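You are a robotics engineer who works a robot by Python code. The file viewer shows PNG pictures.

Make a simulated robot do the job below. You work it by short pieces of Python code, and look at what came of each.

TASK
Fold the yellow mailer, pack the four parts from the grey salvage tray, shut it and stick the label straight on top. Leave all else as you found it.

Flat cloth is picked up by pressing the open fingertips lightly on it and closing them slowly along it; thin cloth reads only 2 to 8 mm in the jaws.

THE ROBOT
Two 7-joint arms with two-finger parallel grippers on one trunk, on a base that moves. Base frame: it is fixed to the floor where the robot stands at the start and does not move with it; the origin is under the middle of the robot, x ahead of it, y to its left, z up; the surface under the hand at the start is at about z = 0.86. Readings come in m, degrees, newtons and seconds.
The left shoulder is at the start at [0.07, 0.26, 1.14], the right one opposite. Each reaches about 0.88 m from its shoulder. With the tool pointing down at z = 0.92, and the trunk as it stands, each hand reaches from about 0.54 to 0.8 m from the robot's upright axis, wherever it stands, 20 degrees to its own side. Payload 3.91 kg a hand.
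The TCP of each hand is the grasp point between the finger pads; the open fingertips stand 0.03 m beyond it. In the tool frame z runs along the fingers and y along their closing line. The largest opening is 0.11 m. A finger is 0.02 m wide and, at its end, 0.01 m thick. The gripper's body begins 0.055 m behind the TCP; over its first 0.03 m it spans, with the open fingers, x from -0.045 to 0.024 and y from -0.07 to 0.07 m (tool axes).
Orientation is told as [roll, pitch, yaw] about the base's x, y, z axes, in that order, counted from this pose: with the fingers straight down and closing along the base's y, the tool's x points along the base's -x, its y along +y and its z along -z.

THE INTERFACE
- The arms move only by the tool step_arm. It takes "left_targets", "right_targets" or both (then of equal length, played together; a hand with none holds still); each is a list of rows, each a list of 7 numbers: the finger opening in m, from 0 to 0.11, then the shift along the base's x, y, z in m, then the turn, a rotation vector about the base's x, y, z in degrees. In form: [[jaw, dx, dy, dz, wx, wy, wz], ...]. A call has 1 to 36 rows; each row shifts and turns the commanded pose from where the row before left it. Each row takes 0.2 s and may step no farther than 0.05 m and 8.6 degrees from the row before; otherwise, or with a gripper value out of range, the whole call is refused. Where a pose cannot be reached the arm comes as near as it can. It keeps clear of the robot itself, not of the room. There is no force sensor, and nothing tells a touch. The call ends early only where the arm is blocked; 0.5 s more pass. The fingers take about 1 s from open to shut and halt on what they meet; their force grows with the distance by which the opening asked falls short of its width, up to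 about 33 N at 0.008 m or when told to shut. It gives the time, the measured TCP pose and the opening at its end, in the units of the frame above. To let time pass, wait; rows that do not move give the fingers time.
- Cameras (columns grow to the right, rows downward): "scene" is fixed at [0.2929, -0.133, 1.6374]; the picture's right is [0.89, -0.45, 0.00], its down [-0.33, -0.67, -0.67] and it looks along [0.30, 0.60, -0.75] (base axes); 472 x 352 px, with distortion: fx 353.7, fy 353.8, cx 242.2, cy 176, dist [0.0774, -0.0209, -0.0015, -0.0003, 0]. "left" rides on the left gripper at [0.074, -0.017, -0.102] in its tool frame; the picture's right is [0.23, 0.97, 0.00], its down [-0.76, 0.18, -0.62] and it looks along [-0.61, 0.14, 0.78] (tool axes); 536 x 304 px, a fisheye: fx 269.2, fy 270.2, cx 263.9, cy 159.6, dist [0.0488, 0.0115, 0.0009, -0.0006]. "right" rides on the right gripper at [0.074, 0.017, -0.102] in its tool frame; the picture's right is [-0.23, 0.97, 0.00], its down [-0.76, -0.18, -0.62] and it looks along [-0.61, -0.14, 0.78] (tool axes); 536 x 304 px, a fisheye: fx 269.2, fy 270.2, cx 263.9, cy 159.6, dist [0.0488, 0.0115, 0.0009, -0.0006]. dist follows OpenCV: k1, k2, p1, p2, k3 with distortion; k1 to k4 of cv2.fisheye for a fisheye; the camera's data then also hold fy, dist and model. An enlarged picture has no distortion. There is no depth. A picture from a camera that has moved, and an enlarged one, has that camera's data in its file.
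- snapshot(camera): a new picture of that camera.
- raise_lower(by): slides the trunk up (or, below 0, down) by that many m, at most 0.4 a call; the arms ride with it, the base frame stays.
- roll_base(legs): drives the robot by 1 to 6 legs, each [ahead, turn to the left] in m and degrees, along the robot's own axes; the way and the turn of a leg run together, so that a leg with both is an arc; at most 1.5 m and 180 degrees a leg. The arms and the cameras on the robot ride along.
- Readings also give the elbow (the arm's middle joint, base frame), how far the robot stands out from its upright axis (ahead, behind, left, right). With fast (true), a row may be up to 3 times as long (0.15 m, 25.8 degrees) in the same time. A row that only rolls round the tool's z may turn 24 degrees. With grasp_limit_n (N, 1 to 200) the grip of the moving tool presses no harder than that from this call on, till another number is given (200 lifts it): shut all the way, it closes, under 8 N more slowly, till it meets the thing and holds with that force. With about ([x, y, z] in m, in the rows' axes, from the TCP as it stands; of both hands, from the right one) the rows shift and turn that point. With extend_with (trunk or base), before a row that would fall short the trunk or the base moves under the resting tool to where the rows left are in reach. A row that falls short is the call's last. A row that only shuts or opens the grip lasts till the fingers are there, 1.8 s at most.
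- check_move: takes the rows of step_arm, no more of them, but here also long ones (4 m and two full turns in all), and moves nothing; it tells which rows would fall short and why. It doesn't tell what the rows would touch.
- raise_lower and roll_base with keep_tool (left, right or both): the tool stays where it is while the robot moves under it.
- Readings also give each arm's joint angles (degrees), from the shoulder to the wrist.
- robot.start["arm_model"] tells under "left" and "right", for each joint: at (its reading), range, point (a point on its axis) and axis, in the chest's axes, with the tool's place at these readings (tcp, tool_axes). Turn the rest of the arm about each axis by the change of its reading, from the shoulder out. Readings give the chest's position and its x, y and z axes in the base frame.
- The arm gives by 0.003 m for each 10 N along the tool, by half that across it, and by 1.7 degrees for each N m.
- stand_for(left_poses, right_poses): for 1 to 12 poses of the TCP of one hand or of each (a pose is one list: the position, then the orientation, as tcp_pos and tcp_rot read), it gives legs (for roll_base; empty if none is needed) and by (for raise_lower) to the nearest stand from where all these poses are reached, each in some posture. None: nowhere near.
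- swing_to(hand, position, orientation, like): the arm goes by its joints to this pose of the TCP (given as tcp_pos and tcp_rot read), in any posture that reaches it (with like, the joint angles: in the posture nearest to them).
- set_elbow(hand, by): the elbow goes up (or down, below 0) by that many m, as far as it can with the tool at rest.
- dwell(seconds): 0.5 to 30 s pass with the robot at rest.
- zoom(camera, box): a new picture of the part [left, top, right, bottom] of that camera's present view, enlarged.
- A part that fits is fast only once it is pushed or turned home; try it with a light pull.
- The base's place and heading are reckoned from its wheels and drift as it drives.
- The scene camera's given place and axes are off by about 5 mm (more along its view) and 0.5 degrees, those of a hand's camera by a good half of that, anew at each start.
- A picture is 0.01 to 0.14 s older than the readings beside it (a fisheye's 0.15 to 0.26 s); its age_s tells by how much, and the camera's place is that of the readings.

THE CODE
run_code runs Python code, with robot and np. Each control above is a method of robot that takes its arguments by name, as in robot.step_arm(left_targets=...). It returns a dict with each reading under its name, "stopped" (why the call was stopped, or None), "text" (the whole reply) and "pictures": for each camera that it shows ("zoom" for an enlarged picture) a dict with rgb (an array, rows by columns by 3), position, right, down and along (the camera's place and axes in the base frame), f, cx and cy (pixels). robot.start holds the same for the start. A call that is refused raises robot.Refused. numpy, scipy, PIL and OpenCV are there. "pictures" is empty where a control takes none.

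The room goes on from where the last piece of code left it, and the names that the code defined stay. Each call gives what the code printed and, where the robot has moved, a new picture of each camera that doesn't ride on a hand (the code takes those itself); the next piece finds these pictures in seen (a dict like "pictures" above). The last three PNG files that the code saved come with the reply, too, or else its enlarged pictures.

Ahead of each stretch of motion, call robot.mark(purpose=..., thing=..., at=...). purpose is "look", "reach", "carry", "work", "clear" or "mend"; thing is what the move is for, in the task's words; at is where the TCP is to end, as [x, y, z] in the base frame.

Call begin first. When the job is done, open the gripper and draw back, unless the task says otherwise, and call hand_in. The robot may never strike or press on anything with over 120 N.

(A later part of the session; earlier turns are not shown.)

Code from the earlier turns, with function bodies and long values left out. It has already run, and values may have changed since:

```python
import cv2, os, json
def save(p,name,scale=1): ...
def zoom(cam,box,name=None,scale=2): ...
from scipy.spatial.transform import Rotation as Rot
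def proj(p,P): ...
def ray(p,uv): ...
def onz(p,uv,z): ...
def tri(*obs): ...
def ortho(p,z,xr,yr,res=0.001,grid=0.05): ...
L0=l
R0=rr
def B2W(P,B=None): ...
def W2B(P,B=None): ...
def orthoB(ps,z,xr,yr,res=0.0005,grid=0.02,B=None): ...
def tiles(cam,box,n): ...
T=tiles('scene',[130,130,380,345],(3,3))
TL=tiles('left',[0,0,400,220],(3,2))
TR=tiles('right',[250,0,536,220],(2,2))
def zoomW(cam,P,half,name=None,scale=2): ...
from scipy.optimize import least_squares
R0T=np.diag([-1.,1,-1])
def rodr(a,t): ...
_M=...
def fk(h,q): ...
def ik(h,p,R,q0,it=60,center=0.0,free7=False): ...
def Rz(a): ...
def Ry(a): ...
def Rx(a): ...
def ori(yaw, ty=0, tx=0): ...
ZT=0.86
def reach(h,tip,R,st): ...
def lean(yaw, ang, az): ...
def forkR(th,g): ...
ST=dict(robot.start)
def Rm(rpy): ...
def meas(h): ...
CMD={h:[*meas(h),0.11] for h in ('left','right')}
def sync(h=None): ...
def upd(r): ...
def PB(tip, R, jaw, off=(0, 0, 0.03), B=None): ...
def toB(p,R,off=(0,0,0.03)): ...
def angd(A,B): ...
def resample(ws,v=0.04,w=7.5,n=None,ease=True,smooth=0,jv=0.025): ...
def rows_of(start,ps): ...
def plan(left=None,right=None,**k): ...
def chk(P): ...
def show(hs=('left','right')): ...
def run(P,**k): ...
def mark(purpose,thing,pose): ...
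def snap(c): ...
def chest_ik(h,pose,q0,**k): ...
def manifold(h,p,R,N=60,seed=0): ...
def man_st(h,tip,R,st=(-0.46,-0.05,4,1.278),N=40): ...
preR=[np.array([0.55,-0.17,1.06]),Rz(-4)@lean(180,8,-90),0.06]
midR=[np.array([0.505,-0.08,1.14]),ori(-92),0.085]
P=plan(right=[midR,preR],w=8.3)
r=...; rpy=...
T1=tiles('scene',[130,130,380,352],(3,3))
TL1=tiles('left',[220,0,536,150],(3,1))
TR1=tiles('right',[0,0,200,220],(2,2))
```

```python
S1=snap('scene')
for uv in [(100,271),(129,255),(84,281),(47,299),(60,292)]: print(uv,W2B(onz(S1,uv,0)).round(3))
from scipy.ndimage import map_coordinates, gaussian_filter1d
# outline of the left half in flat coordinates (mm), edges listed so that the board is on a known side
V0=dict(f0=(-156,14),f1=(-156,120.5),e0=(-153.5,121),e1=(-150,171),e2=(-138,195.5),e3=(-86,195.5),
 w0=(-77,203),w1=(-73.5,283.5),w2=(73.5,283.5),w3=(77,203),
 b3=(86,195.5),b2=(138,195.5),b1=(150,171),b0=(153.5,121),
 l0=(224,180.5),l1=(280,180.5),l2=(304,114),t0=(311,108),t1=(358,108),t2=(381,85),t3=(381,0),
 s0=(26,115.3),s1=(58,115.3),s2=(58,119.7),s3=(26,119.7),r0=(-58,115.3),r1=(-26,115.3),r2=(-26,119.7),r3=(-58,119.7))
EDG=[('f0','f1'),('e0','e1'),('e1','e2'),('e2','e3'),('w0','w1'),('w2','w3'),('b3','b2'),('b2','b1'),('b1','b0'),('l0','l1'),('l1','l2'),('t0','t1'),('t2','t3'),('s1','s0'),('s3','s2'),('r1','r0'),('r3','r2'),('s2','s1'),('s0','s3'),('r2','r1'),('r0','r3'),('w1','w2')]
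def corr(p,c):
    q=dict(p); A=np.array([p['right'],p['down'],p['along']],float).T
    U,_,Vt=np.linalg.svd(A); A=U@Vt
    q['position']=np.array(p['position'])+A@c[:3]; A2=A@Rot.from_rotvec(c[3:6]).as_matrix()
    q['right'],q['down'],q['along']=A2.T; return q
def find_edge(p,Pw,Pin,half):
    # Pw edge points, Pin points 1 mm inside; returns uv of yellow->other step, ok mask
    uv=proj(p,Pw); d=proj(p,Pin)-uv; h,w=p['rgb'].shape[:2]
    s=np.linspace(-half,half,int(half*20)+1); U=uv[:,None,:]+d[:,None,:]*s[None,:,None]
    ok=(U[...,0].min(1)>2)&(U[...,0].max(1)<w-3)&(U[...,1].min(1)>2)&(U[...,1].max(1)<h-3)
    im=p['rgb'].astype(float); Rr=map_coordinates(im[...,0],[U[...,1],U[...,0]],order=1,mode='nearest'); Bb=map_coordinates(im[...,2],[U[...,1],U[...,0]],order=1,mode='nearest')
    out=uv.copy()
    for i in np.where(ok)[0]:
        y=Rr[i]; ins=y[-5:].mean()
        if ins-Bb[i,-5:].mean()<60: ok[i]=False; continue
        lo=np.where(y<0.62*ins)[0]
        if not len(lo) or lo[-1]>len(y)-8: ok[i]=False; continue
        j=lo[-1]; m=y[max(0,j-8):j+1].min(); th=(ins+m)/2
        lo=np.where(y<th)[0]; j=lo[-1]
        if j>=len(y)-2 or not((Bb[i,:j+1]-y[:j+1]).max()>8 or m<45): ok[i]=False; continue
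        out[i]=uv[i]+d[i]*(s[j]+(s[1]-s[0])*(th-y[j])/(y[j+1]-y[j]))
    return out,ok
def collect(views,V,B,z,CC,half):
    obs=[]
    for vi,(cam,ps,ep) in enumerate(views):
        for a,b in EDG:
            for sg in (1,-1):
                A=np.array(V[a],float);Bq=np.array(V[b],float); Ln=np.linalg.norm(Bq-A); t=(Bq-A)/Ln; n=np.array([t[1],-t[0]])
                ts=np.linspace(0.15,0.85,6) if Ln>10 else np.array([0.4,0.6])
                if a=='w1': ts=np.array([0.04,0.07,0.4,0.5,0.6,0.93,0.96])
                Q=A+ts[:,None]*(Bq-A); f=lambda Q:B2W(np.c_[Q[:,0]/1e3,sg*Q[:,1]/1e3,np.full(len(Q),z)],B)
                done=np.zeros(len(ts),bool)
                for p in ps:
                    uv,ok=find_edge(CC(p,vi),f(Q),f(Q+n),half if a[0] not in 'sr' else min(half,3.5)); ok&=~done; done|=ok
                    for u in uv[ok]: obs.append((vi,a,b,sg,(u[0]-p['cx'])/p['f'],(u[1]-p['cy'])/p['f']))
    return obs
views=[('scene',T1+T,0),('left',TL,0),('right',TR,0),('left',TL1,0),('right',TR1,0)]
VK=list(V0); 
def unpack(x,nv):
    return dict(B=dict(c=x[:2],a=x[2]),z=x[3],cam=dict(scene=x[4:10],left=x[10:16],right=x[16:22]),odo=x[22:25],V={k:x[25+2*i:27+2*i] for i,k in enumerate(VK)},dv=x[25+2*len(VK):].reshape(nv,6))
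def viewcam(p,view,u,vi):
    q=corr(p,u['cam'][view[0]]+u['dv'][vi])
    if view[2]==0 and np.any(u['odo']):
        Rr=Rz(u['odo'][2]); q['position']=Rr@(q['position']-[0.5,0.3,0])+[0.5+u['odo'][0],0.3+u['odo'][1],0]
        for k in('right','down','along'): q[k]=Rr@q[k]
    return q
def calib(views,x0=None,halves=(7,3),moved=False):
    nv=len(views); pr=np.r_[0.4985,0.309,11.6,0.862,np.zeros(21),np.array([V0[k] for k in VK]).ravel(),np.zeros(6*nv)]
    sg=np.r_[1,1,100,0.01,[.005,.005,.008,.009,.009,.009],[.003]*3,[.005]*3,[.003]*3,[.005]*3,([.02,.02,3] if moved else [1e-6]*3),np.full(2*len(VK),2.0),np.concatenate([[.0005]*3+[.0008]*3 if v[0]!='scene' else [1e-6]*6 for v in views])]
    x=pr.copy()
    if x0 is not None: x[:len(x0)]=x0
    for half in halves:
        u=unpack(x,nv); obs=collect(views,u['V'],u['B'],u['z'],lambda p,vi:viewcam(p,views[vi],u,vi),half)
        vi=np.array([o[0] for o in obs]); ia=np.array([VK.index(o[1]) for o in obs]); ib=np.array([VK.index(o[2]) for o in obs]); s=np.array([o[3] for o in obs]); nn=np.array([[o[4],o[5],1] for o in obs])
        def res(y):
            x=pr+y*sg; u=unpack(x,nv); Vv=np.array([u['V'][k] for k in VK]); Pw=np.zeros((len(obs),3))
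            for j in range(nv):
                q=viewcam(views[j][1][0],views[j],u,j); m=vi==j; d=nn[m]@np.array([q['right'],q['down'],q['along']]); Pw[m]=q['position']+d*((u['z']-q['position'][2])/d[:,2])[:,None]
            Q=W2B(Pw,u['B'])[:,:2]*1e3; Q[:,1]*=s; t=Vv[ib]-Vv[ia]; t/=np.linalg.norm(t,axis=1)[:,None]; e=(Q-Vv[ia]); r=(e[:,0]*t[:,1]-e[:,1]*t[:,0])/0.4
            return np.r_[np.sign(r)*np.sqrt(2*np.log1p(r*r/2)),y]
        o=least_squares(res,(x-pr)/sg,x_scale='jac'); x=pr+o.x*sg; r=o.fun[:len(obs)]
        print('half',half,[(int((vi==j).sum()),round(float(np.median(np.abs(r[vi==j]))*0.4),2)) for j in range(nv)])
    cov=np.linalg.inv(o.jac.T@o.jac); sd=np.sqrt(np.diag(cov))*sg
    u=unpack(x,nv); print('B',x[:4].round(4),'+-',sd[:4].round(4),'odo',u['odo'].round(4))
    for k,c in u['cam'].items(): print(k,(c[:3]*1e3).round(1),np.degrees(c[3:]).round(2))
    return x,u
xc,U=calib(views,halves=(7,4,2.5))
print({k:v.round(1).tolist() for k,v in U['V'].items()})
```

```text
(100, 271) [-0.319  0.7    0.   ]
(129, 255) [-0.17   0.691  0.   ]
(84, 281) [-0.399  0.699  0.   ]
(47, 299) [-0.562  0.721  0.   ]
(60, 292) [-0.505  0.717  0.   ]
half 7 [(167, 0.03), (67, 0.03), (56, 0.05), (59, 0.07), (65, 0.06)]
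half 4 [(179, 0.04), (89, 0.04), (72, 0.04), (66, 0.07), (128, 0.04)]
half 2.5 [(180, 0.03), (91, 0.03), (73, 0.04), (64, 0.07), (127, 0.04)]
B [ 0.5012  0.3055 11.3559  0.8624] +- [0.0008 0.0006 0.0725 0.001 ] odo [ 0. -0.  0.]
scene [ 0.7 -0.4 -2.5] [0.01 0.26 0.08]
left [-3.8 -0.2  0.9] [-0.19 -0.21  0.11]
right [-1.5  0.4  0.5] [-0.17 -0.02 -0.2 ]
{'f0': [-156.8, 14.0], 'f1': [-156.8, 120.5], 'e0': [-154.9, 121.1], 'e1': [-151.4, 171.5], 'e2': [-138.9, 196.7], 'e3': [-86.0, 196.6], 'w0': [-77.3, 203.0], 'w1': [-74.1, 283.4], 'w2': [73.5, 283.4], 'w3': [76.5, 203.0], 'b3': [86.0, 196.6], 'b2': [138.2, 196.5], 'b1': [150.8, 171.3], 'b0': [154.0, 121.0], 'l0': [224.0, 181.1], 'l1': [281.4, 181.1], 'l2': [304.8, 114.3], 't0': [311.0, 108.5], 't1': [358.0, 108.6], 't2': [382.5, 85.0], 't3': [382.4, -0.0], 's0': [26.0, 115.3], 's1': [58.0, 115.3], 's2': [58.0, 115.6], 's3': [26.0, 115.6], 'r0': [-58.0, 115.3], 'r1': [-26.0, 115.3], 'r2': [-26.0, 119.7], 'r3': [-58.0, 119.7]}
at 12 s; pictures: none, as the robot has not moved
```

```python
EDG=[e if e[0][0] not in 'sr' else (e[1],e[0]) for e in EDG]
xc,U=calib(views,x0=xc[:25],halves=(4,2.5))
print({k:v.round(1).tolist() for k,v in U['V'].items() if k[0] in 'sr'})
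BX=dict(c=U['B']['c'].copy(),a=float(U['B']['a']))
tgt=B2W(np.array([-0.462,-0.055])); x0,y0,h0=ST['robot x, y, heading']; d=tgt-[x0,y0]; hd=np.degrees(np.arctan2(d[1],d[0]))
legs=[[0,hd-h0],[float(np.linalg.norm(d)),0],[0,BX['a']+4-hd]]; print(legs)
robot.mark(purpose='reach',thing='yellow mailer',at=[0.46,0.35,0.88])
r=upd(robot.roll_base(legs=legs)); print(r['text']); sync(); show()
```

```text
half 4 [(231, 0.04), (142, 0.04), (93, 0.04), (88, 0.09), (180, 0.05)]
half 2.5 [(232, 0.03), (143, 0.04), (101, 0.05), (86, 0.08), (178, 0.04)]
B [ 0.5009  0.3053 11.3854  0.8623] +- [0.0007 0.0006 0.0707 0.001 ] odo [-0. -0.  0.]
scene [ 0.4 -0.4 -2.3] [-0.    0.27  0.05]
left [-4.  -0.3  0.9] [-0.17 -0.19  0.1 ]
right [-1.5  0.2  0.6] [-0.18 -0.01 -0.22]
{'s0': [25.3, 115.5], 's1': [58.3, 115.5], 's2': [58.4, 120.1], 's3': [25.4, 120.1], 'r0': [-58.8, 115.5], 'r1': [-25.8, 115.6], 'r2': [-25.8, 120.2], 'r3': [-58.8, 120.2]}
[[0, np.float64(69.92817455057964)], [0.167849894533658, 0], [0, np.float64(-54.642761236655815)]]
t: 18.7
left_tcp_pos: [0.4479, 0.3678, 1.0098]
left_tcp_rot: [0.0, -45.0, -30.5]
left_gripper_width: 0.11
left_joint angles: [82.2, 39.8, -100.9, 140.2, -46.9, -49.3, 124.2]
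left_elbow: [0.3059, 0.713, 1.234]
right_tcp_pos: [0.631, 0.1222, 1.0604]
right_tcp_rot: [-7.8, 0.1, -170.0]
right_gripper_width: 0.06
right_joint angles: [105.8, 26.2, -108.6, 97.3, -69.1, 14.6, -14.1]
right_elbow: [0.551, -0.1345, 1.3717]
trunk travel left (down, up): [-0.792, 0.148]
robot x, y, heading: [0.0553, 0.1586, 13.5]
stands out: [0.647, 0.284, 0.55, 0.474]
chest position: [0.0579, 0.1583, 1.2814]
chest axes: [[0.971, 0.239, -0.0002], [-0.239, 0.971, -0.0007], [0.0001, 0.0007, 1.0]]
l tipB [-23.8  57.6 128.6] zB [ 0.53 -0.47 -0.71] err [0. 0. 0.] 0.0 jaw 0.11 q [82, 40, -101, 140, -47, -49, 124] el [-0.11  0.44  1.23]
r tipB [  91.6 -201.1  170.7] zB [ 0.01  0.14 -0.99] err [0. 0. 0.] 0.0 jaw 0.06 q [106, 26, -109, 97, -69, 15, -14] el [-0.04 -0.44  1.37]
at 19 s; pictures: scene
```

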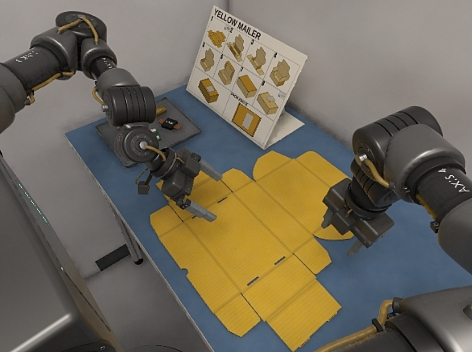

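```python
L2=snap('left'); R2=snap('right'); save(L2,'l.png',1.5); save(R2,'r.png',1.5)
TL2=tiles('left',[0,0,536,200],(4,2)); TR2=tiles('right',[0,0,536,220],(4,2))
views=views[:5]+[('left',TL2,1),('right',TR2,1)]
V0.update({k:tuple(v) for k,v in U['V'].items()})
xc,U=calib(views,x0=xc[:25],halves=(9,5,2.5),moved=True)
```

```text
half 9 [(230, 0.04), (128, 0.05), (99, 0.04), (88, 0.08), (179, 0.05), (95, 0.09), (70, 0.08)]
half 5 [(231, 0.04), (137, 0.04), (101, 0.05), (87, 0.09), (180, 0.05), (166, 0.09), (184, 0.06)]
half 2.5 [(232, 0.04), (143, 0.04), (101, 0.04), (86, 0.09), (178, 0.05), (167, 0.09), (186, 0.06)]
B [ 0.4943  0.3147 12.0322  0.8628] +- [0.0006 0.0005 0.0712 0.001 ] odo [-0.0062  0.0088  0.6044]
scene [-0.6 -1.4 -3.9] [-0.01  0.28  0.  ]
left [-3.5 -0.8 -0.3] [-0.2  -0.13  0.08]
right [-1.3  0.6 -0.8] [-0.2  -0.01 -0.24]
at 19 s; pictures: l.png, r.png
```

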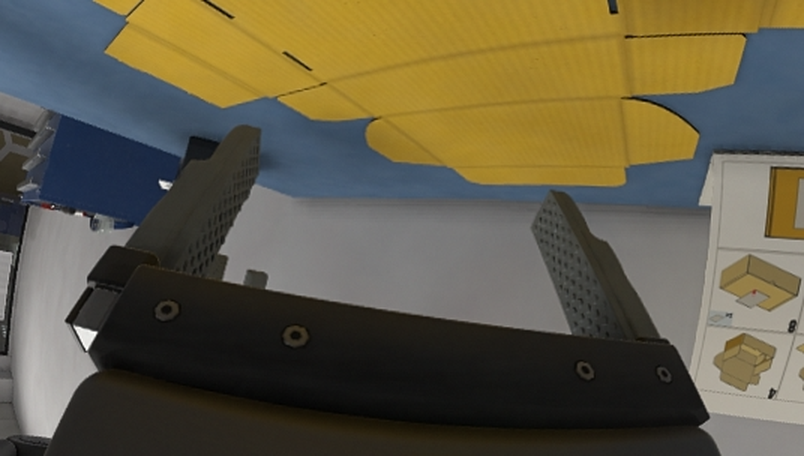

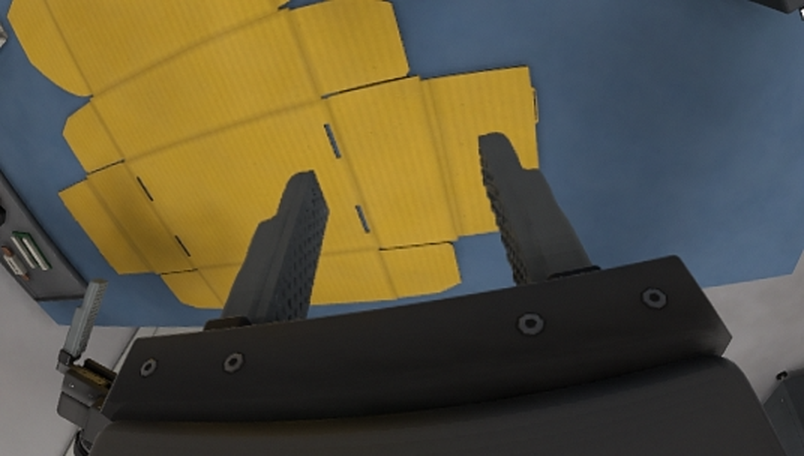

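```python
BX=dict(c=U['B']['c'].copy(),a=float(U['B']['a'])); BX0=dict(c=BX['c'].copy(),a=BX['a'])
def fix(p,cam):
    q=corr(p,U['cam'][cam])
    if cam=='scene':
        Rr=Rz(U['odo'][2]); q['position']=Rr@(q['position']-[0.5,0.3,0])+[0.5+U['odo'][0],0.3+U['odo'][1],0]
        for k in('right','down','along'): q[k]=Rr@q[k]
    return q
RH=lean(-40,45,140); offH=(0.01,0,0.03)
h_up=PB([-0.035,0.05,0.012],RH,0.11,offH); h_dn=PB([-0.035,0.05,-0.001],RH,0.11,offH)
RF=lean(180,4,-90); offA=(0,0.03,0.03)
f_hi=PB([0.235,-0.187,0.06],RF,0.06,offA); f_up=PB([0.245,-0.187,0.008],RF,0.06,offA)
P=plan(left=[h_up],right=[f_hi,f_up],v=0.03,smooth=1)
r=robot.check_move(left_targets=rows_of(CMD['left'],P['left']),right_targets=rows_of(CMD['right'],P['right'])); print(r['text'])
if 'every row' in r['text']:
    mark('reach','yellow mailer (hold base, lid edge)',f_up); run(P)
    mark('work','yellow mailer base (hold down)',h_dn); run(plan(left=[h_dn],n=4))
    p,R=meas('left'); print('L low point',toB(p,R,offH)[0]*1e3)
    R3=snap('right'); L3=snap('left'); save(R3,'r.png',1.5); save(L3,'l.png',1.5)
```

```text
right hand would fall short: row 10 (row 10: joint 3 at its end (1 is at the shoulder); short by 0.017 m and 0.0 degrees; another posture of the arm reaches the last pose; with extend_with the robot looks for a place from which the rows are in reach)
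at 19 s; pictures: scene
```

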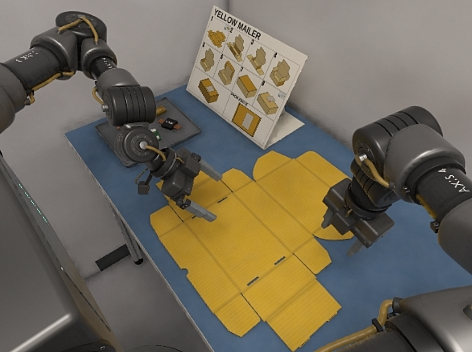

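```python
def ikdz(h,pose,dz,q0=None,c=0.15):
    p=[pose[0]-[0,0,dz],pose[1]]; q,e,pts=chest_ik(h,p,q0 if q0 is not None else ST[h+'_joint angles'],center=c,it=80); return q.round(),round(e,4)
print(W2B(ST['chest position']))
for dz in (0,-0.04,-0.07):
    for x,ln in ((0.245,4),(0.234,4)):
        print(dz,x,ikdz('right',PB([x,-0.18,0],lean(180,ln,-90),0.06,offA),dz),ikdz('right',PB([x,-0.18,0],Ry(-4)@lean(180,ln,-90),0.06,offA),dz))
    print('  L',ikdz('left',h_dn,dz),ikdz('left',list(CMD['left']),dz))
```

```text
[-0.45944126 -0.06203358  1.2814    ]
0 0.245 (array([  81.,  -12., -147.,   17.,  -49.,   50.,  -34.]), np.float64(0.0132)) (array([  84.,   -9., -141.,   24.,  -50.,   39.,  -35.]), np.float64(0.0))
0 0.234 (array([  83.,  -11., -147.,   21.,  -49.,   48.,  -32.]), np.float64(0.0008)) (array([  83.,   -7., -127.,   26.,  -59.,   28.,  -43.]), np.float64(0.0))
  L (array([ 36.,  43., -75., 128., -25., -55.,  73.]), np.float64(0.0)) (array([ 80.,  40., -97., 141., -50., -49., 125.]), np.float64(0.0))
-0.04 0.245 (array([  87.,  -11., -147.,   22.,  -51.,   51.,  -34.]), np.float64(0.0027)) (array([  88.,   -7., -131.,   28.,  -59.,   34.,  -41.]), np.float64(0.0))
-0.04 0.234 (array([  89.,   -9., -141.,   28.,  -54.,   44.,  -35.]), np.float64(0.0)) (array([  87.,   -4., -118.,   31.,  -66.,   22.,  -46.]), np.float64(0.0))
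  L (array([ 48.,  43., -79., 133., -39., -57.,  93.]), np.float64(0.0)) (array([  94.,   37., -105.,  144.,  -50.,  -46.,  137.]), np.float64(0.0))
-0.07 0.245 (array([  92.,  -10., -147.,   28.,  -50.,   51.,  -31.]), np.float64(0.0)) (array([  91.,   -6., -127.,   30.,  -63.,   32.,  -43.]), np.float64(0.0))
-0.07 0.234 (array([  92.,   -8., -137.,   30.,  -59.,   43.,  -38.]), np.float64(0.0)) (array([  90.,   -3., -117.,   35.,  -68.,   22.,  -45.]), np.float64(0.0))
  L (array([ 61.,  41., -88., 137., -46., -57., 110.]), np.float64(0.0)) (array([ 124.,   23., -147.,  144.,   -7.,  -44.,  130.]), np.float64(0.0022))
at 19 s; pictures: none, as the robot has not moved
```

```python
RF=Ry(-1.5)@lean(180,4,-90)
f_hi=PB([0.222,-0.187,0.055],RF,0.06,offA); f_up=PB([0.235,-0.187,0.008],RF,0.06,offA)
mark('reach','yellow mailer (hold base, lid edge)',f_up)
upd(robot.raise_lower(by=-0.04)); sync()
P=plan(left=[h_up],right=[f_hi,f_up],v=0.03,smooth=1)
def ok(P):
    a={h+'_targets':rows_of(CMD[h],p[:36]) for h,p in P.items()}
    r=robot.check_move(**a); g='every row' in r['text']
    if not g: print(r['text'])
    return g
if ok(P):
    run(P)
    mark('work','yellow mailer base (hold down)',h_dn); run(plan(left=[h_dn],n=4))
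    p,R=meas('left'); print('L low point',toB(p,R,offH)[0]*1e3)
    R3=snap('right'); L3=snap('left'); save(R3,'r.png',1.5); save(L3,'l.png',1.5); print(ST['chest position'])
```

```text
l tipB [-28.8  42.6  16.6] zB [ 0.54 -0.45 -0.71] err [ 0.9 -2.8 -2.4] 0.2 jaw 0.11 q [63, 42, -96, 134, -32, -57, 100] el [-0.14  0.44  1.1 ]
r tipB [ 235.  -154.1    8.1] zB [ 0.03  0.07 -1.  ] err [ 0.   3.1 -2. ] 0.3 jaw 0.06 q [89, -7, -132, 29, -60, 36, -40] el [-0.01 -0.24  1.22]
l tipB [-27.5  44.6   9.8] zB [ 0.54 -0.46 -0.7 ] err [ 2.  -0.7  3.6] 0.2 jaw 0.11 q [59, 43, -94, 133, -28, -56, 94] el [-0.15  0.44  1.09]
L low point [-32.92292079  49.18960323   2.66526634]
[0.0554, 0.1561, 1.242]
at 23 s; pictures: scene, r.png, l.png
```

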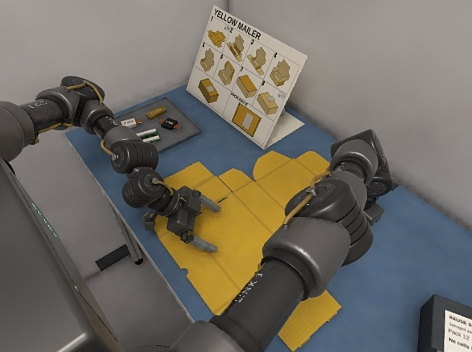

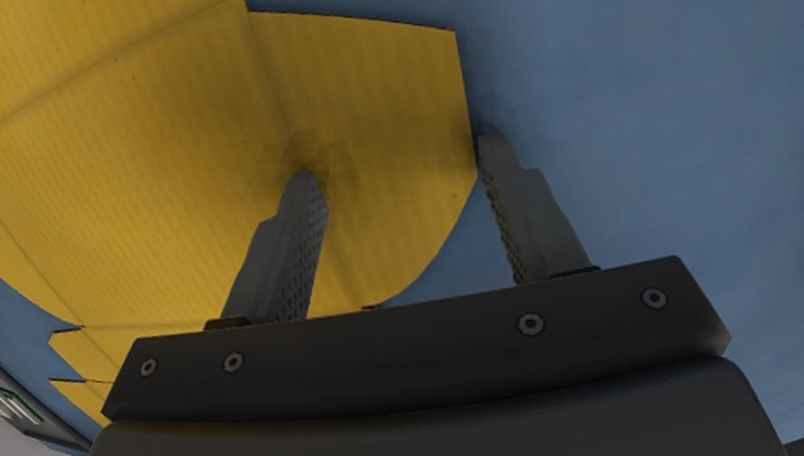

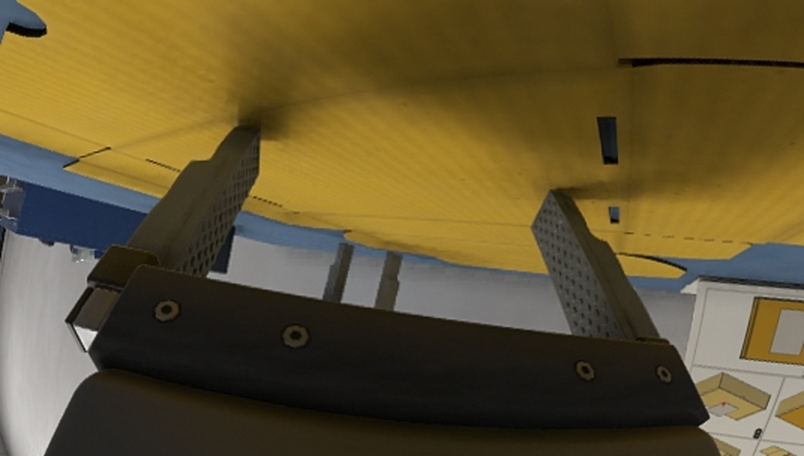

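```python
TR3=tiles('right',[0,0,400,220],(3,2))
views=views[:7]+[('right',TR3,1)]
xc,U=calib(views,x0=xc[:25],halves=(5,2.5),moved=True); print(U['dv'][-1].round(4))
def draw(p,pts,col=(255,0,0),im=None,sc=2,line=False):
    if im is None: im=cv2.resize(p['rgb'],None,fx=sc,fy=sc,interpolation=cv2.INTER_CUBIC)
    uv=(proj(p,pts)+0.5)*sc-0.5
    if line: cv2.polylines(im,[np.round(uv*8).astype(np.int32)],False,col,1,cv2.LINE_AA,3)
    else:
        for u in uv: cv2.circle(im,(int(round(u[0]*8)),int(round(u[1]*8))),24,col,1,cv2.LINE_AA,3)
    return im
def tippts(h):
    p,R=meas(h); w=ST[h+'_gripper_width']/2
    return np.array([p+R@np.array([sx*0.01,sy*(w+d),0.03]) for sx in(1,-1) for sy in(1,-1) for d in(0,0.01)])
z=fix(zoom('right',[280,60,370,150]),'right'); save(draw(z,tippts('right'),sc=1.5),'c1.png')
z=fix(zoom('left',[200,135,290,225]),'left'); save(draw(z,tippts('right'),sc=1.5),'c2.png')
z=fix(zoom('left',[330,80,420,170]),'left'); save(draw(z,tippts('left'),sc=1.5),'c3.png')
```

```text
half 5 [(231, 0.04), (139, 0.05), (94, 0.04), (78, 0.07), (180, 0.05), (120, 0.08), (183, 0.07), (33, 0.1)]
half 2.5 [(232, 0.04), (143, 0.04), (101, 0.04), (89, 0.09), (179, 0.05), (167, 0.09), (186, 0.06), (32, 0.1)]
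B [ 0.4943  0.3138 11.9807  0.8632] +- [0.0006 0.0005 0.0664 0.0009] odo [-0.0064  0.0084  0.5958]
scene [-0.7 -1.2 -3.5] [-0.01  0.32  0.03]
left [-4.  -0.5  0.1] [-0.19 -0.18  0.09]
right [-1.5  0.8 -0.7] [-0.19 -0.04 -0.2 ]
[-0.0013 -0.0003  0.0002  0.0006 -0.0004  0.0006]
at 23 s; pictures: c1.png, c2.png, c3.png
```

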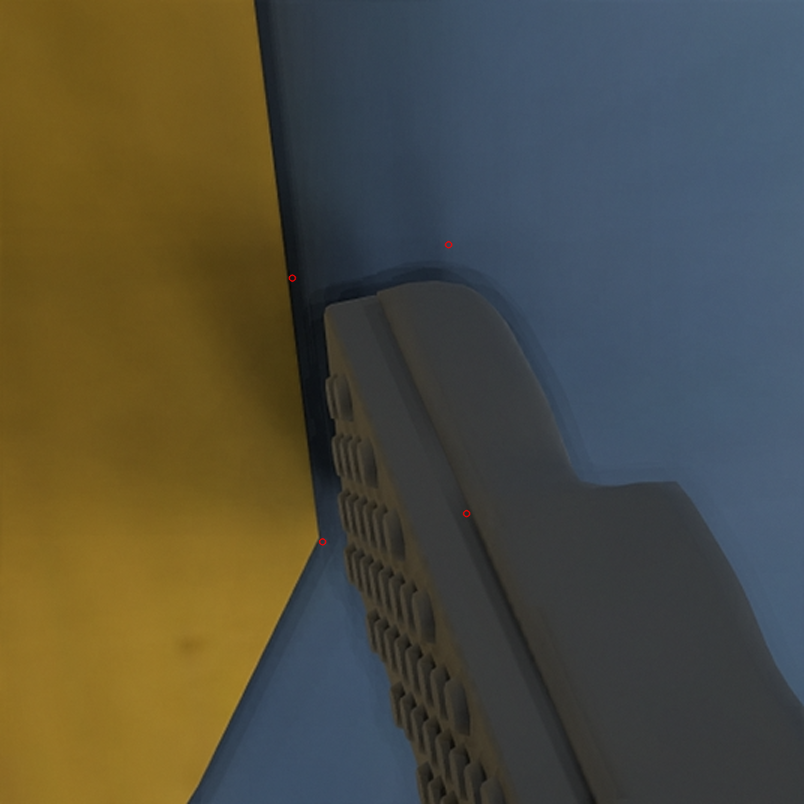

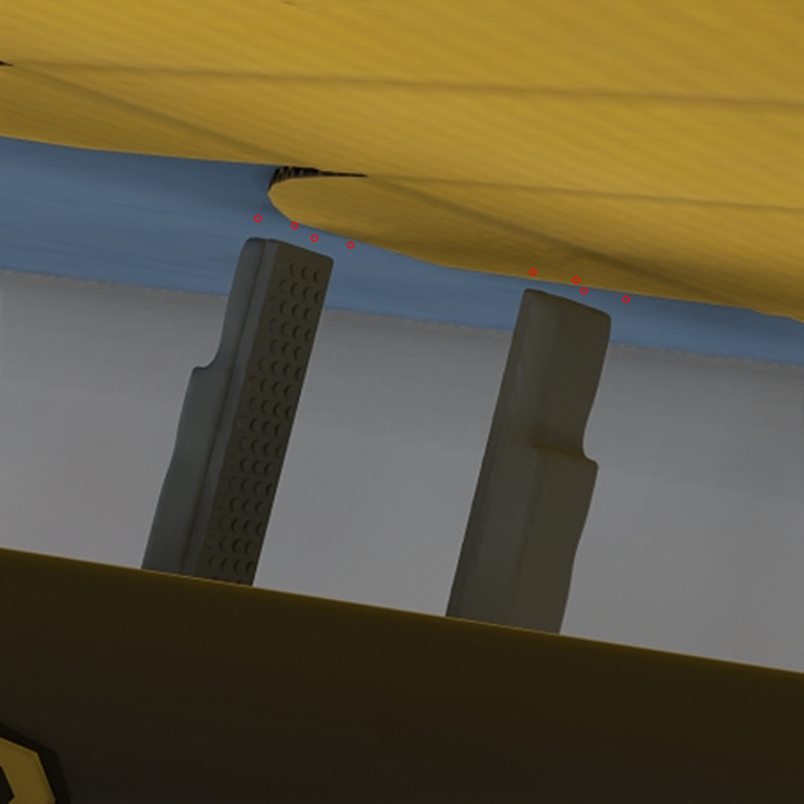

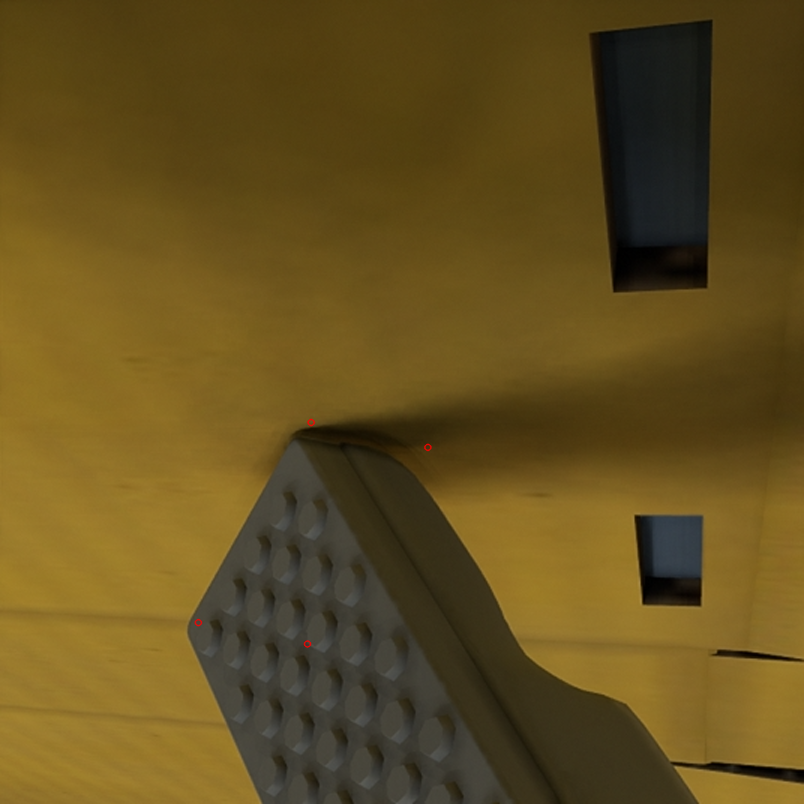

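```python
def dB(h,d,jaw=None):
    c=CMD[h]; return [c[0]+Rz(BX['a'])@(np.array(d,float)/1e3),c[1],c[2] if jaw is None else jaw]
def pt(h,off): return (toB(*meas(h),off)[0]*1e3).round(1)
mark('reach','lid flap edge',dB('right',[0,0,-8]))
run(plan(right=[dB('right',[0,0,-8.5])],n=3)); print(pt('right',offA),pt('left',offH))
z=fix(zoom('right',[280,60,370,150]),'right'); save(draw(z,tippts('right'),sc=1.2),'c1.png')
z=fix(zoom('left',[200,135,290,225]),'left'); save(draw(z,tippts('right'),sc=1.2),'c2.png')
```

```text
r tipB [ 234.5 -155.3    4. ] zB [ 0.03  0.07 -1.  ] err [-0.6  1.8  2.4] 0.3 jaw 0.06 q [88, -7, -133, 28, -59, 37, -40] el [-0.01 -0.24  1.21]
[ 234.4 -185.2    1.8] [-33.   49.2   2.6]
at 24 s; pictures: scene, c1.png, c2.png
```

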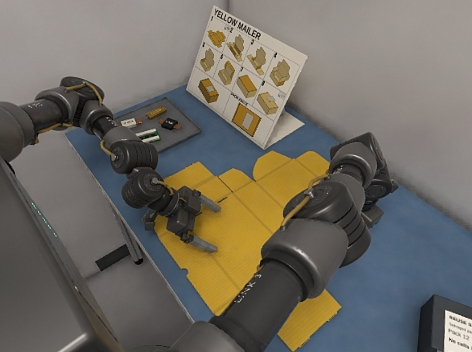

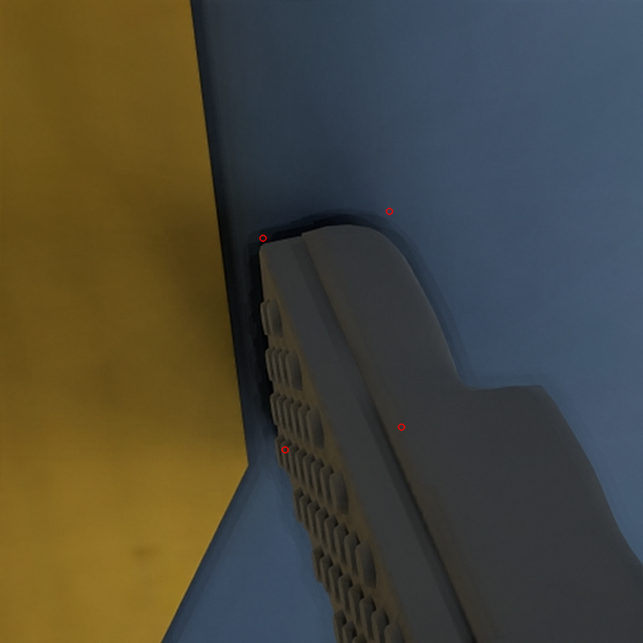

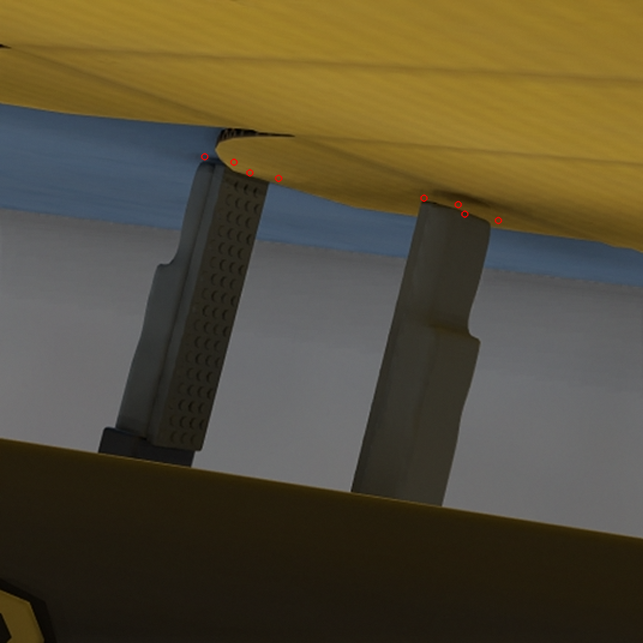

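```python
r=robot.snapshot(camera='right'); print(r.keys()); print(r['text'])
def camrel(h,pic,p,R):
    A=np.array([pic['right'],pic['down'],pic['along']]).T; return R.T@(np.array(pic['position'])-p),R.T@A
HE={'left':camrel('left',L0,np.array(robot.start['left_tcp_pos']),Rm(robot.start['left_tcp_rot'])),'right':camrel('right',R0,np.array(robot.start['right_tcp_pos']),Rm(robot.start['right_tcp_rot']))}
print(HE)
def fresh():
    for h in('left','right'):
        pic=snap(h); A=np.array([pic['right'],pic['down'],pic['along']]).T; R=A@np.linalg.inv(HE[h][1]); u_,_,v_=np.linalg.svd(R); R=u_@v_
        ST[h+'_tcp_pos']=(np.array(pic['position'])-R@HE[h][0]).tolist(); ST[h+'_tcp_rot']=rpy(R)
fresh(); show(); print(pt('right',offA),pt('left',offH))
```

```text
dict_keys(['stopped', 'text', 'taken', 'pictures'])
taken
{'left': (array([ 0.07432082, -0.017     , -0.10272987]), array([[ 0.22759983, -0.76278618, -0.60533371],
       [ 0.9737    ,  0.1782    ,  0.1417    ],
       [-0.00029724, -0.62166963,  0.7833577 ]])), 'right': (array([ 0.07457966,  0.0162    , -0.10286999]), array([[-0.22759599, -0.75970993, -0.60916322],
       [ 0.9738    , -0.1792    , -0.1404    ],
       [-0.00249723, -0.6252269 ,  0.780538  ]]))}
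l tipB [-29.   42.7  10.4] zB [ 0.54 -0.46 -0.7 ] err [ 0.5 -2.5  4.2] 0.5 jaw 0.11 q [59, 43, -94, 133, -27, -56, 93] el [-0.15  0.44  1.09]
r tipB [ 233.5 -155.     2. ] zB [ 0.03  0.07 -1.  ] err [-1.6  2.1  0.4] 0.4 jaw 0.06 q [88, -7, -133, 28, -59, 37, -40] el [-0.01 -0.24  1.21]
[ 233.5 -184.9   -0.1] [-34.4  47.2   3.3]
at 24 s; pictures: none, as the robot has not moved
```

```python
mark('work','yellow mailer lid and back wall (lift)',dB('right',[0,10,16]))
P={'right':[dB('right',d) for d in ([0,2.5,0],[0,5,0],[0,7,0],[0,8,0],[0,8,1.5],[0,8.2,4],[0,8.6,8],[0,9.2,12],[0,10,16])]}
run(P); print(pt('right',offA),pt('left',offH))
save(snap('right'),'r.png',1.5)
z=fix(zoom('left',[130,80,400,230]),'left'); save(z,'c2.png',1.6)
```

```text
r tipB [ 233.3 -146.6   16.6] zB [ 0.03  0.07 -1.  ] err [-1.7  0.4 -1. ] 0.3 jaw 0.0602 q [90, -8, -133, 29, -60, 38, -40] el [-0.01 -0.23  1.22]
[ 233.3 -176.6   14.4] [-34.6  50.2   1.8]
at 26 s; pictures: scene, r.png, c2.png
```

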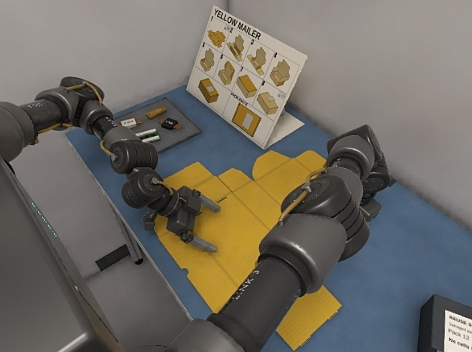

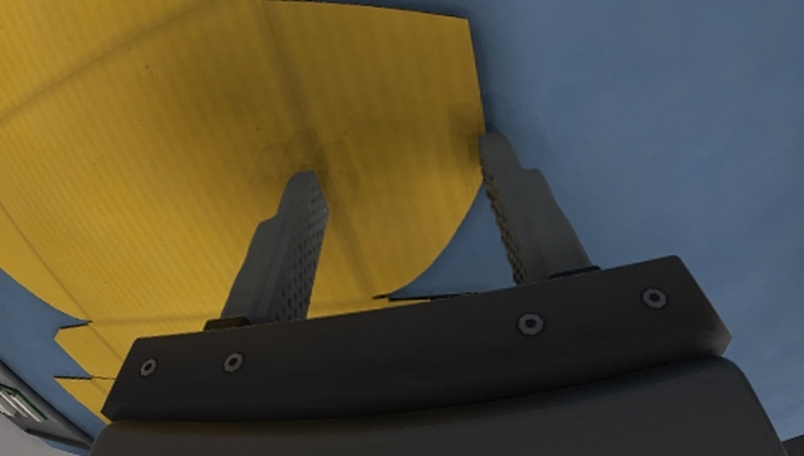

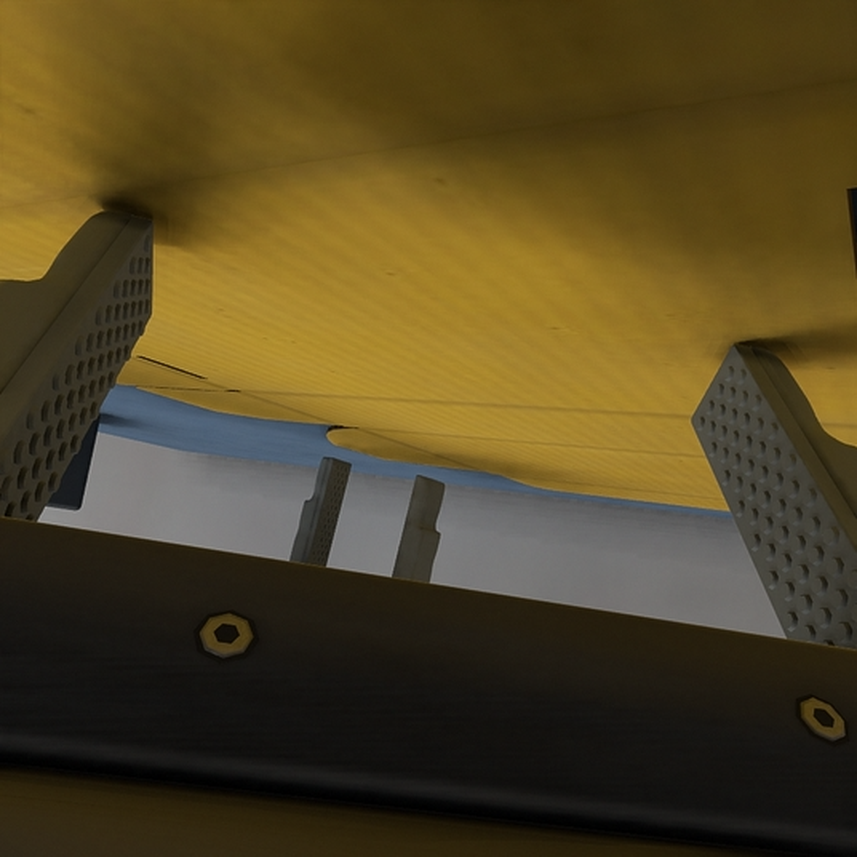

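```python
ZT=0.8608; TH=2.3
# hinged model (mm). each panel: parent, hinge point, hinge axis (positive folds toward the inside), outline
def mir(P,s): return [(x,s*y) for x,y in P]
PAN={'base':(None,None,None,[(-80.3,-123.5),(80,-123.5),(80,123.5),(-80.3,123.5)],[]),
 'front':('base',(-80.3,0),(0,1,0),[(-80.3,-120.8),(-80.3,120.8),(-156.8,120.8),(-156.8,14),(-156.8,-14),(-156.8,-120.8)],[2,4]),
 'back':('base',(80,0),(0,-1,0),[(80,-120.8),(156.3,-120.8),(156.3,120.8),(80,120.8)],[]),
 'lid':('back',(156.3,0),(0,-1,0),[(156.3,-113.3),(309.8,-113.3),(309.8,113.3),(156.3,113.3)],[]),
 'tuck':('lid',(309.8,0),(0,-1,0),[(309.8,-108.5),(358,-108.5),(370,-105),(379,-97),(382.4,-85),(382.4,85),(379,97),(370,105),(358,108.5),(309.8,108.5)],[0,4,8])}
for s,n in((1,'L'),(-1,'R')):
    PAN['fe'+n]=('front',(0,s*120.8),(s,0,0),mir([(-82.6,120.8),(-82.6,193),(-86,196.6),(-138.9,196.6),(-151.4,171.5),(-154.9,120.8)],s),[0,2,3,4])
    PAN['be'+n]=('back',(0,s*120.8),(s,0,0),mir([(82.3,120.8),(82.3,193),(86,196.6),(138.2,196.6),(150.8,171.3),(154,120.8)],s),[0,2,3,4])
    PAN['o'+n]=('base',(0,s*123.5),(s,0,0),mir([(-81,123.5),(-81,201.5),(81,201.5),(81,123.5)],s),[0,2])
    PAN['s'+n]=('o'+n,(0,s*201.5),(s,0,0),mir([(-77.2,201.5),(-77,208.3),(76.3,208.3),(76.5,201.5)],s),[])
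    PAN['i'+n]=('s'+n,(0,s*208.3),(s,0,0),mir([(-77,208.3),(-74.1,283.4),(-60,283.4),(-24,283.4),(24,283.4),(60,283.4),(73.5,283.4),(76.3,208.3)],s),[0,1,3,5,6])
    PAN['f'+n]=('lid',(0,s*113.3),(s,0,0),mir([(158.5,113.3),(160,124),(165,135),(174,146),(186,156),(203,168),(224,181.1),(281.4,181.1),(304.8,113.3)],s),[5,6,7])
def frames(A):
    F={}
    for k,(par,hp,ax,_,_) in PAN.items():
        if par is None: F[k]=(np.eye(3),np.array([0,0,TH/2+A.get('dz',0)])); continue
        Rp,tp=F[par]; Rr=rodr(np.array(ax,float),np.radians(A.get(k,0))); h=np.array([hp[0],hp[1],0.]); F[k]=(Rp@Rr,Rp@(h-Rr@h)+tp)
    return F
def ppt(F,k,xy,z=0):
    xy=np.atleast_2d(np.array(xy,float)); return (np.c_[xy,np.full(len(xy),z)]@F[k][0].T+F[k][1])/1e3
def toW(Pb,B=None): return B2W(Pb,B)+[0,0,ZT]
def overlay(p,A,B=None,sc=2,im=None,col=(255,0,0)):
    F=frames(A)
    if im is None: im=cv2.resize(p['rgb'],None,fx=sc,fy=sc,interpolation=cv2.INTER_CUBIC)
    for k,v in PAN.items():
        O=np.array(v[3]+v[3][:1],float); Q=np.concatenate([np.linspace(a,b,8) for a,b in zip(O[:-1],O[1:])]); W=toW(ppt(F,k,Q),B)
        if ((W-p['position'])@p['along']).min()>0.01: draw(p,W,col,im,sc,True)
    return im
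def fitbox(ps,A,free,B=None,pose=True,halves=(5,2.5),only=None,verbose=True):
    B=dict(B or BX); A=dict(A)
    for half in halves:
        F=frames(A); ob=[]
        for p in ps:
            for k,v in PAN.items():
                if only and k not in only: continue
                O=np.array(v[3],float); cen=O.mean(0); E=[(O[i],O[(i+1)%len(O)],1) for i in v[4]]
                if k=='base':
                    for s in(1,-1):
                        for x0,x1 in((25.3,58.3),(-58.8,-25.8)): E+=[(np.array([x0,s*115.5]),np.array([x1,s*115.5]),1),(np.array([x0,s*115.5]),np.array([x0,s*120.1]),2),(np.array([x1,s*115.5]),np.array([x1,s*120.1]),3)]
                nrm=Rz(B['a'])@F[k][0][:,2]; side=np.sign((p['position']-toW(ppt(F,k,cen),B)[0])@nrm)
                for a,b,ty in E:
                    Ln=np.linalg.norm(b-a); t=(b-a)/Ln; n=np.array([t[1],-t[0]]); n*=np.sign((cen-a)@n) if ty==1 else np.sign(n[0])*(-1 if ty==2 else 1)
                    Q=a+np.linspace(0.15,0.85,int(np.clip(Ln/9,2,8)))[:,None]*(b-a); W=toW(ppt(F,k,Q,side*TH/2),B)
                    if ((W-p['position'])@p['along']).min()<0.02: continue
                    uv,g=find_edge(p,W,toW(ppt(F,k,Q+n,side*TH/2),B),half if k!='base' else min(half,3.5))
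                    for u,q in zip(uv[g],Q[g]): o,d=ray(p,u); ob.append((k,q,t,side,o,d))
        ks=sorted(set(o[0] for o in ob)); G={k:[np.array([o[i] for o in ob if o[0]==k]) for i in range(1,6)] for k in ks}
        def mk(x):
            A2=dict(A); A2.update({k:A.get(k,0)+x[3+i] for i,k in enumerate(free)}); return A2,dict(c=B['c']+x[:2]/1e3,a=B['a']+x[2])
        def raw(x):
            A2,B2=mk(x); F=frames(A2); r=[]
            for k,(q,t,side,o,d) in G.items():
                W=toW((np.c_[q,side*TH/2]@F[k][0].T+F[k][1])/1e3,B2); tw=np.c_[t,np.zeros(len(t))]@F[k][0].T@Rz(B2['a']).T
                n=np.cross(tw,d); n/=np.linalg.norm(n,axis=1)[:,None]; r.append(((W-o)*n).sum(1)*1e3)
            return r
        wp=np.r_[[0.03,0.03,0.1] if pose else [100,100,300],np.full(len(free),0.02)]
        o=least_squares(lambda x:np.r_[np.concatenate(raw(x))/0.5,x*wp],np.zeros(3+len(free)),loss='soft_l1')
        rr=raw(o.x); A,B=mk(o.x)
    if verbose:
        print('pose vs BX',(W2B(B['c'])*1e3).round(1),round(B['a']-BX['a'],2),{k:round(A[k],1) for k in free}); print('   n/res',{k:(len(r),round(float(np.median(np.abs(r))),1)) for k,r in zip(ks,rr)})
    return A,B
def FT(cam,box,n): return [fix(p,cam) for p in tiles(cam,box,n)]
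BX=dict(c=U['B']['c'].copy(),a=float(U['B']['a'])); ANG={}
fitbox([fix(p,'scene') for p in T1],{},[])
TS=FT('scene',[130,130,380,352],(3,3)); A_,B_=fitbox(TS,{},[],halves=(7,3))
z=fix(zoom('right',[280,60,370,150]),'right'); save(overlay(z,{},B_,sc=1.2,im=draw(z,tippts('right'),sc=1.2)),'c1.png')
```

```text
pose vs BX [0.1 0.1] -0.02 {}
   n/res {'base': (43, 0.1), 'beL': (26, 0.1), 'beR': (27, 0.2), 'fL': (18, 0.2), 'fR': (15, 0.1), 'feR': (16, 0.3), 'front': (2, 0.1), 'iL': (17, 0.0), 'iR': (26, 0.1), 'oL': (12, 0.1), 'oR': (21, 0.2), 'tuck': (24, 0.2)}
pose vs BX [0.7 1.1] 0.51 {}
   n/res {'base': (21, 0.1), 'beL': (26, 0.1), 'fL': (18, 0.2), 'feL': (4, 0.0), 'front': (18, 0.1), 'iL': (21, 0.0), 'iR': (25, 0.1), 'oL': (12, 0.1), 'tuck': (11, 0.1)}
at 26 s; pictures: c1.png
```

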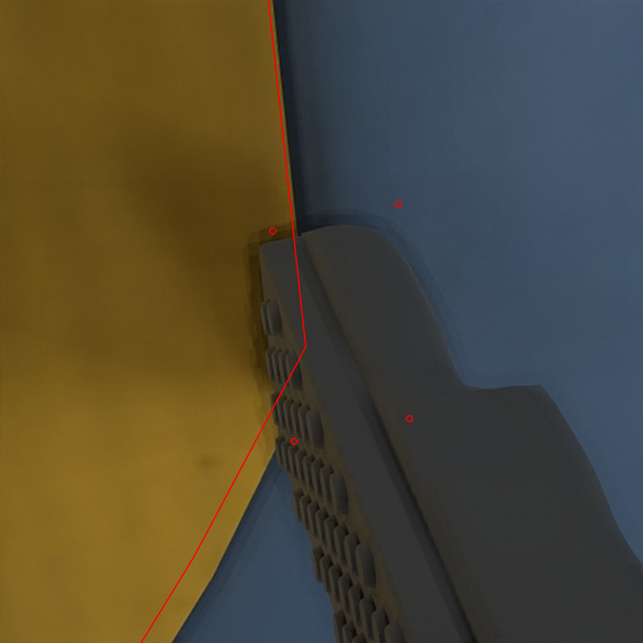

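```python
mark('mend','yellow mailer lid and back wall (lift)',dB('right',[0,13,6]))
Rr=[dB('right',d) for d in ([0,-4,-3],[0,-6,-9],[0,-6,-13],[0,-5,-14.2],[0,-2,-14.2],[0,1,-14.2],[0,4,-12],[0,7,-8.5],[0,9.5,-4.5],[0,11.5,0.5],[0,13,6])]
Ll=[dB('left',[0,0,-min(3,i+1)]) for i in range(len(Rr))]
run({'left':Ll,'right':Rr}); print(pt('right',offA),pt('left',offH))
save(snap('right'),'r.png',1.5)
z=fix(zoom('left',[130,80,400,230]),'left'); save(z,'c2.png',1.6)
TS=FT('scene',[130,130,380,352],(3,3)); A_,B_=fitbox(TS,{},['back','lid'],B=B_,halves=(7,3))
```

```text
l tipB [-28.9  44.    8.3] zB [ 0.55 -0.46 -0.7 ] err [ 0.3 -2.3  5.8] 0.6 jaw 0.11 q [58, 43, -94, 133, -27, -57, 92] el [-0.15  0.44  1.08]
r tipB [ 235.4 -131.6   23.6] zB [ 0.03  0.07 -1.  ] err [0.  1.3 0.8] 0.1 jaw 0.0602 q [89, -11, -138, 25, -59, 43, -38] el [-0.02 -0.22  1.21]
[ 235.4 -161.5   21.5] [-34.3  48.5   1.2]
pose vs BX [2.2 2.6] 1.6 {'back': np.float64(0.1), 'lid': np.float64(0.0)}
   n/res {'base': (16, 0.0), 'beL': (28, 0.1), 'beR': (4, 0.0), 'fL': (17, 0.1), 'fR': (1, 0.2), 'feL': (5, 0.0), 'front': (19, 0.0), 'iL': (20, 0.0), 'iR': (30, 0.1), 'oL': (13, 0.2), 'tuck': (10, 0.1)}
at 29 s; pictures: scene, r.png, c2.png
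```

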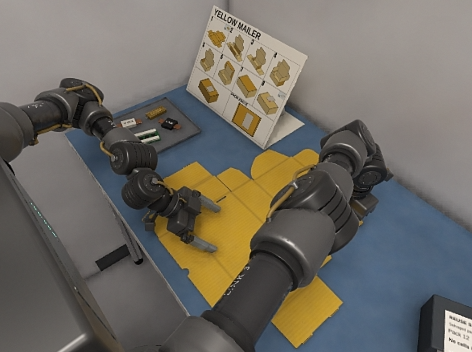

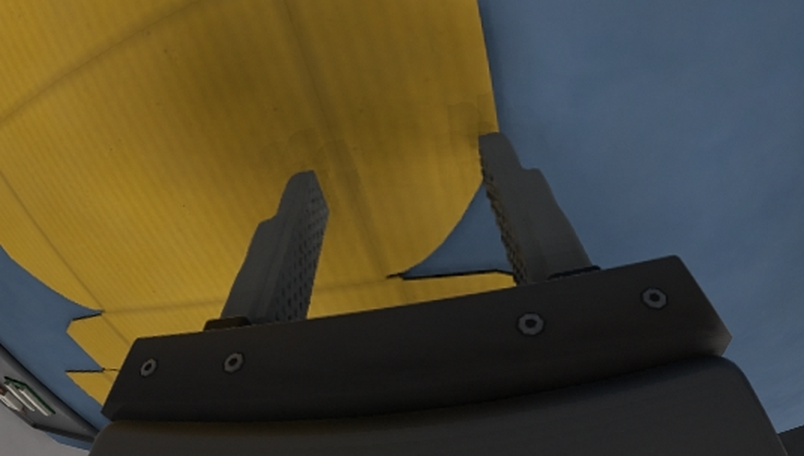

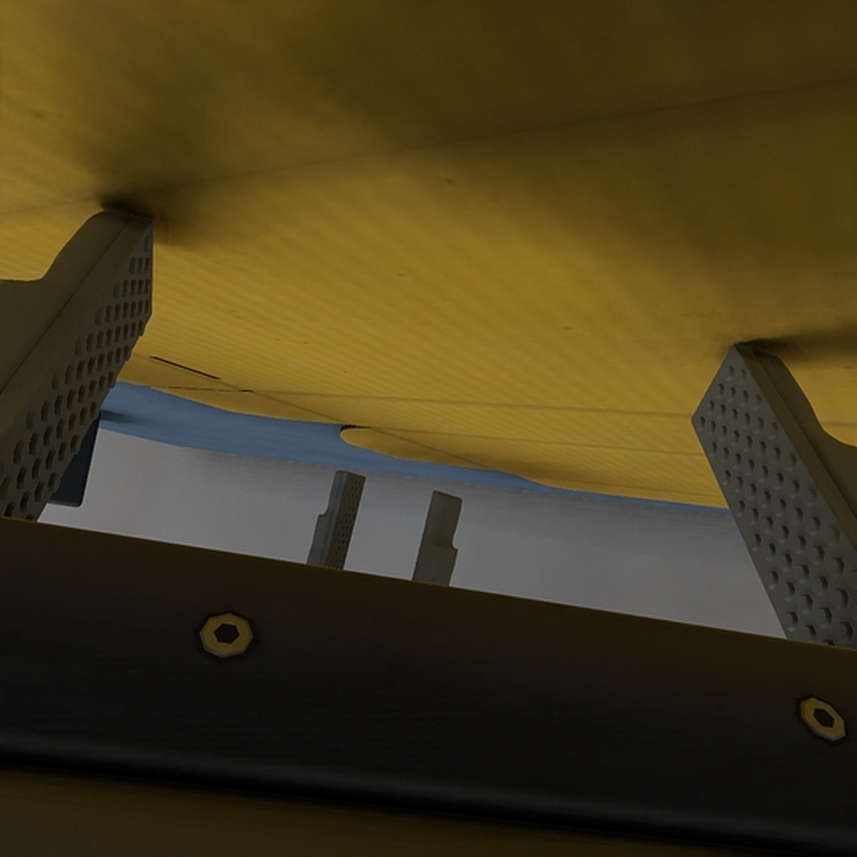

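```python
TB=dict(c=BX['c'].copy(),a=BX['a']); BOX=B_
ts=FT('scene',[100,180,260,352],(2,3))
save(orthoB(ts,ZT,(-0.24,-0.12),(-0.2,0.3),0.0004,0.01),'o1.png')
for dz in (0,0.08):
  for y in (0.0,0.04,0.08):
    for ln in (15,25):
        ps=PB([-0.207,y,-0.015],lean(-90,ln,180),0.06,(0,-0.03,0.03))
        print(dz,y,ln,ikdz('left',ps,dz,q0=[90,5,-115,125,-65,-20,110]))
print(lean(-90,0,180))
```

```text
0 0.0 15 (array([  95.,  -23., -126.,  139.,  -74.,  -30.,  158.]), np.float64(0.0))
0 0.0 25 (array([  93.,  -23., -128.,  144.,  -84.,  -37.,  172.]), np.float64(0.0428))
0 0.04 15 (array([  96.,  -21., -132.,  144.,  -72.,  -36.,  160.]), np.float64(0.0))
0 0.04 25 (array([  92.,  -23., -133.,  144.,  -84.,  -40.,  172.]), np.float64(0.0331))
0 0.08 15 (array([ 104.,  -23., -147.,  144.,  -48.,  -43.,  148.]), np.float64(0.0139))
0 0.08 25 (array([  94.,  -23., -147.,  144.,  -69.,  -50.,  164.]), np.float64(0.0446))
0.08 0.0 15 (array([  79.,  -17., -131.,  127.,  -79.,  -40.,  147.]), np.float64(0.0))
0.08 0.0 25 (array([  78.,  -23., -137.,  127.,  -84.,  -45.,  159.]), np.float64(0.0233))
0.08 0.04 15 (array([  79.,  -13., -135.,  131.,  -78.,  -44.,  148.]), np.float64(0.0))
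0.08 0.04 25 (array([  79.,  -23., -144.,  132.,  -84.,  -49.,  166.]), np.float64(0.0201))
0.08 0.08 15 (array([  79.,   -9., -139.,  135.,  -77.,  -49.,  148.]), np.float64(0.0))
0.08 0.08 25 (array([  80.,  -23., -147.,  137.,  -84.,  -50.,  172.]), np.float64(0.0263))
[[-0.  1.  0.]
 [ 1.  0.  0.]
 [ 0.  0. -1.]]
at 29 s; pictures: o1.png
```

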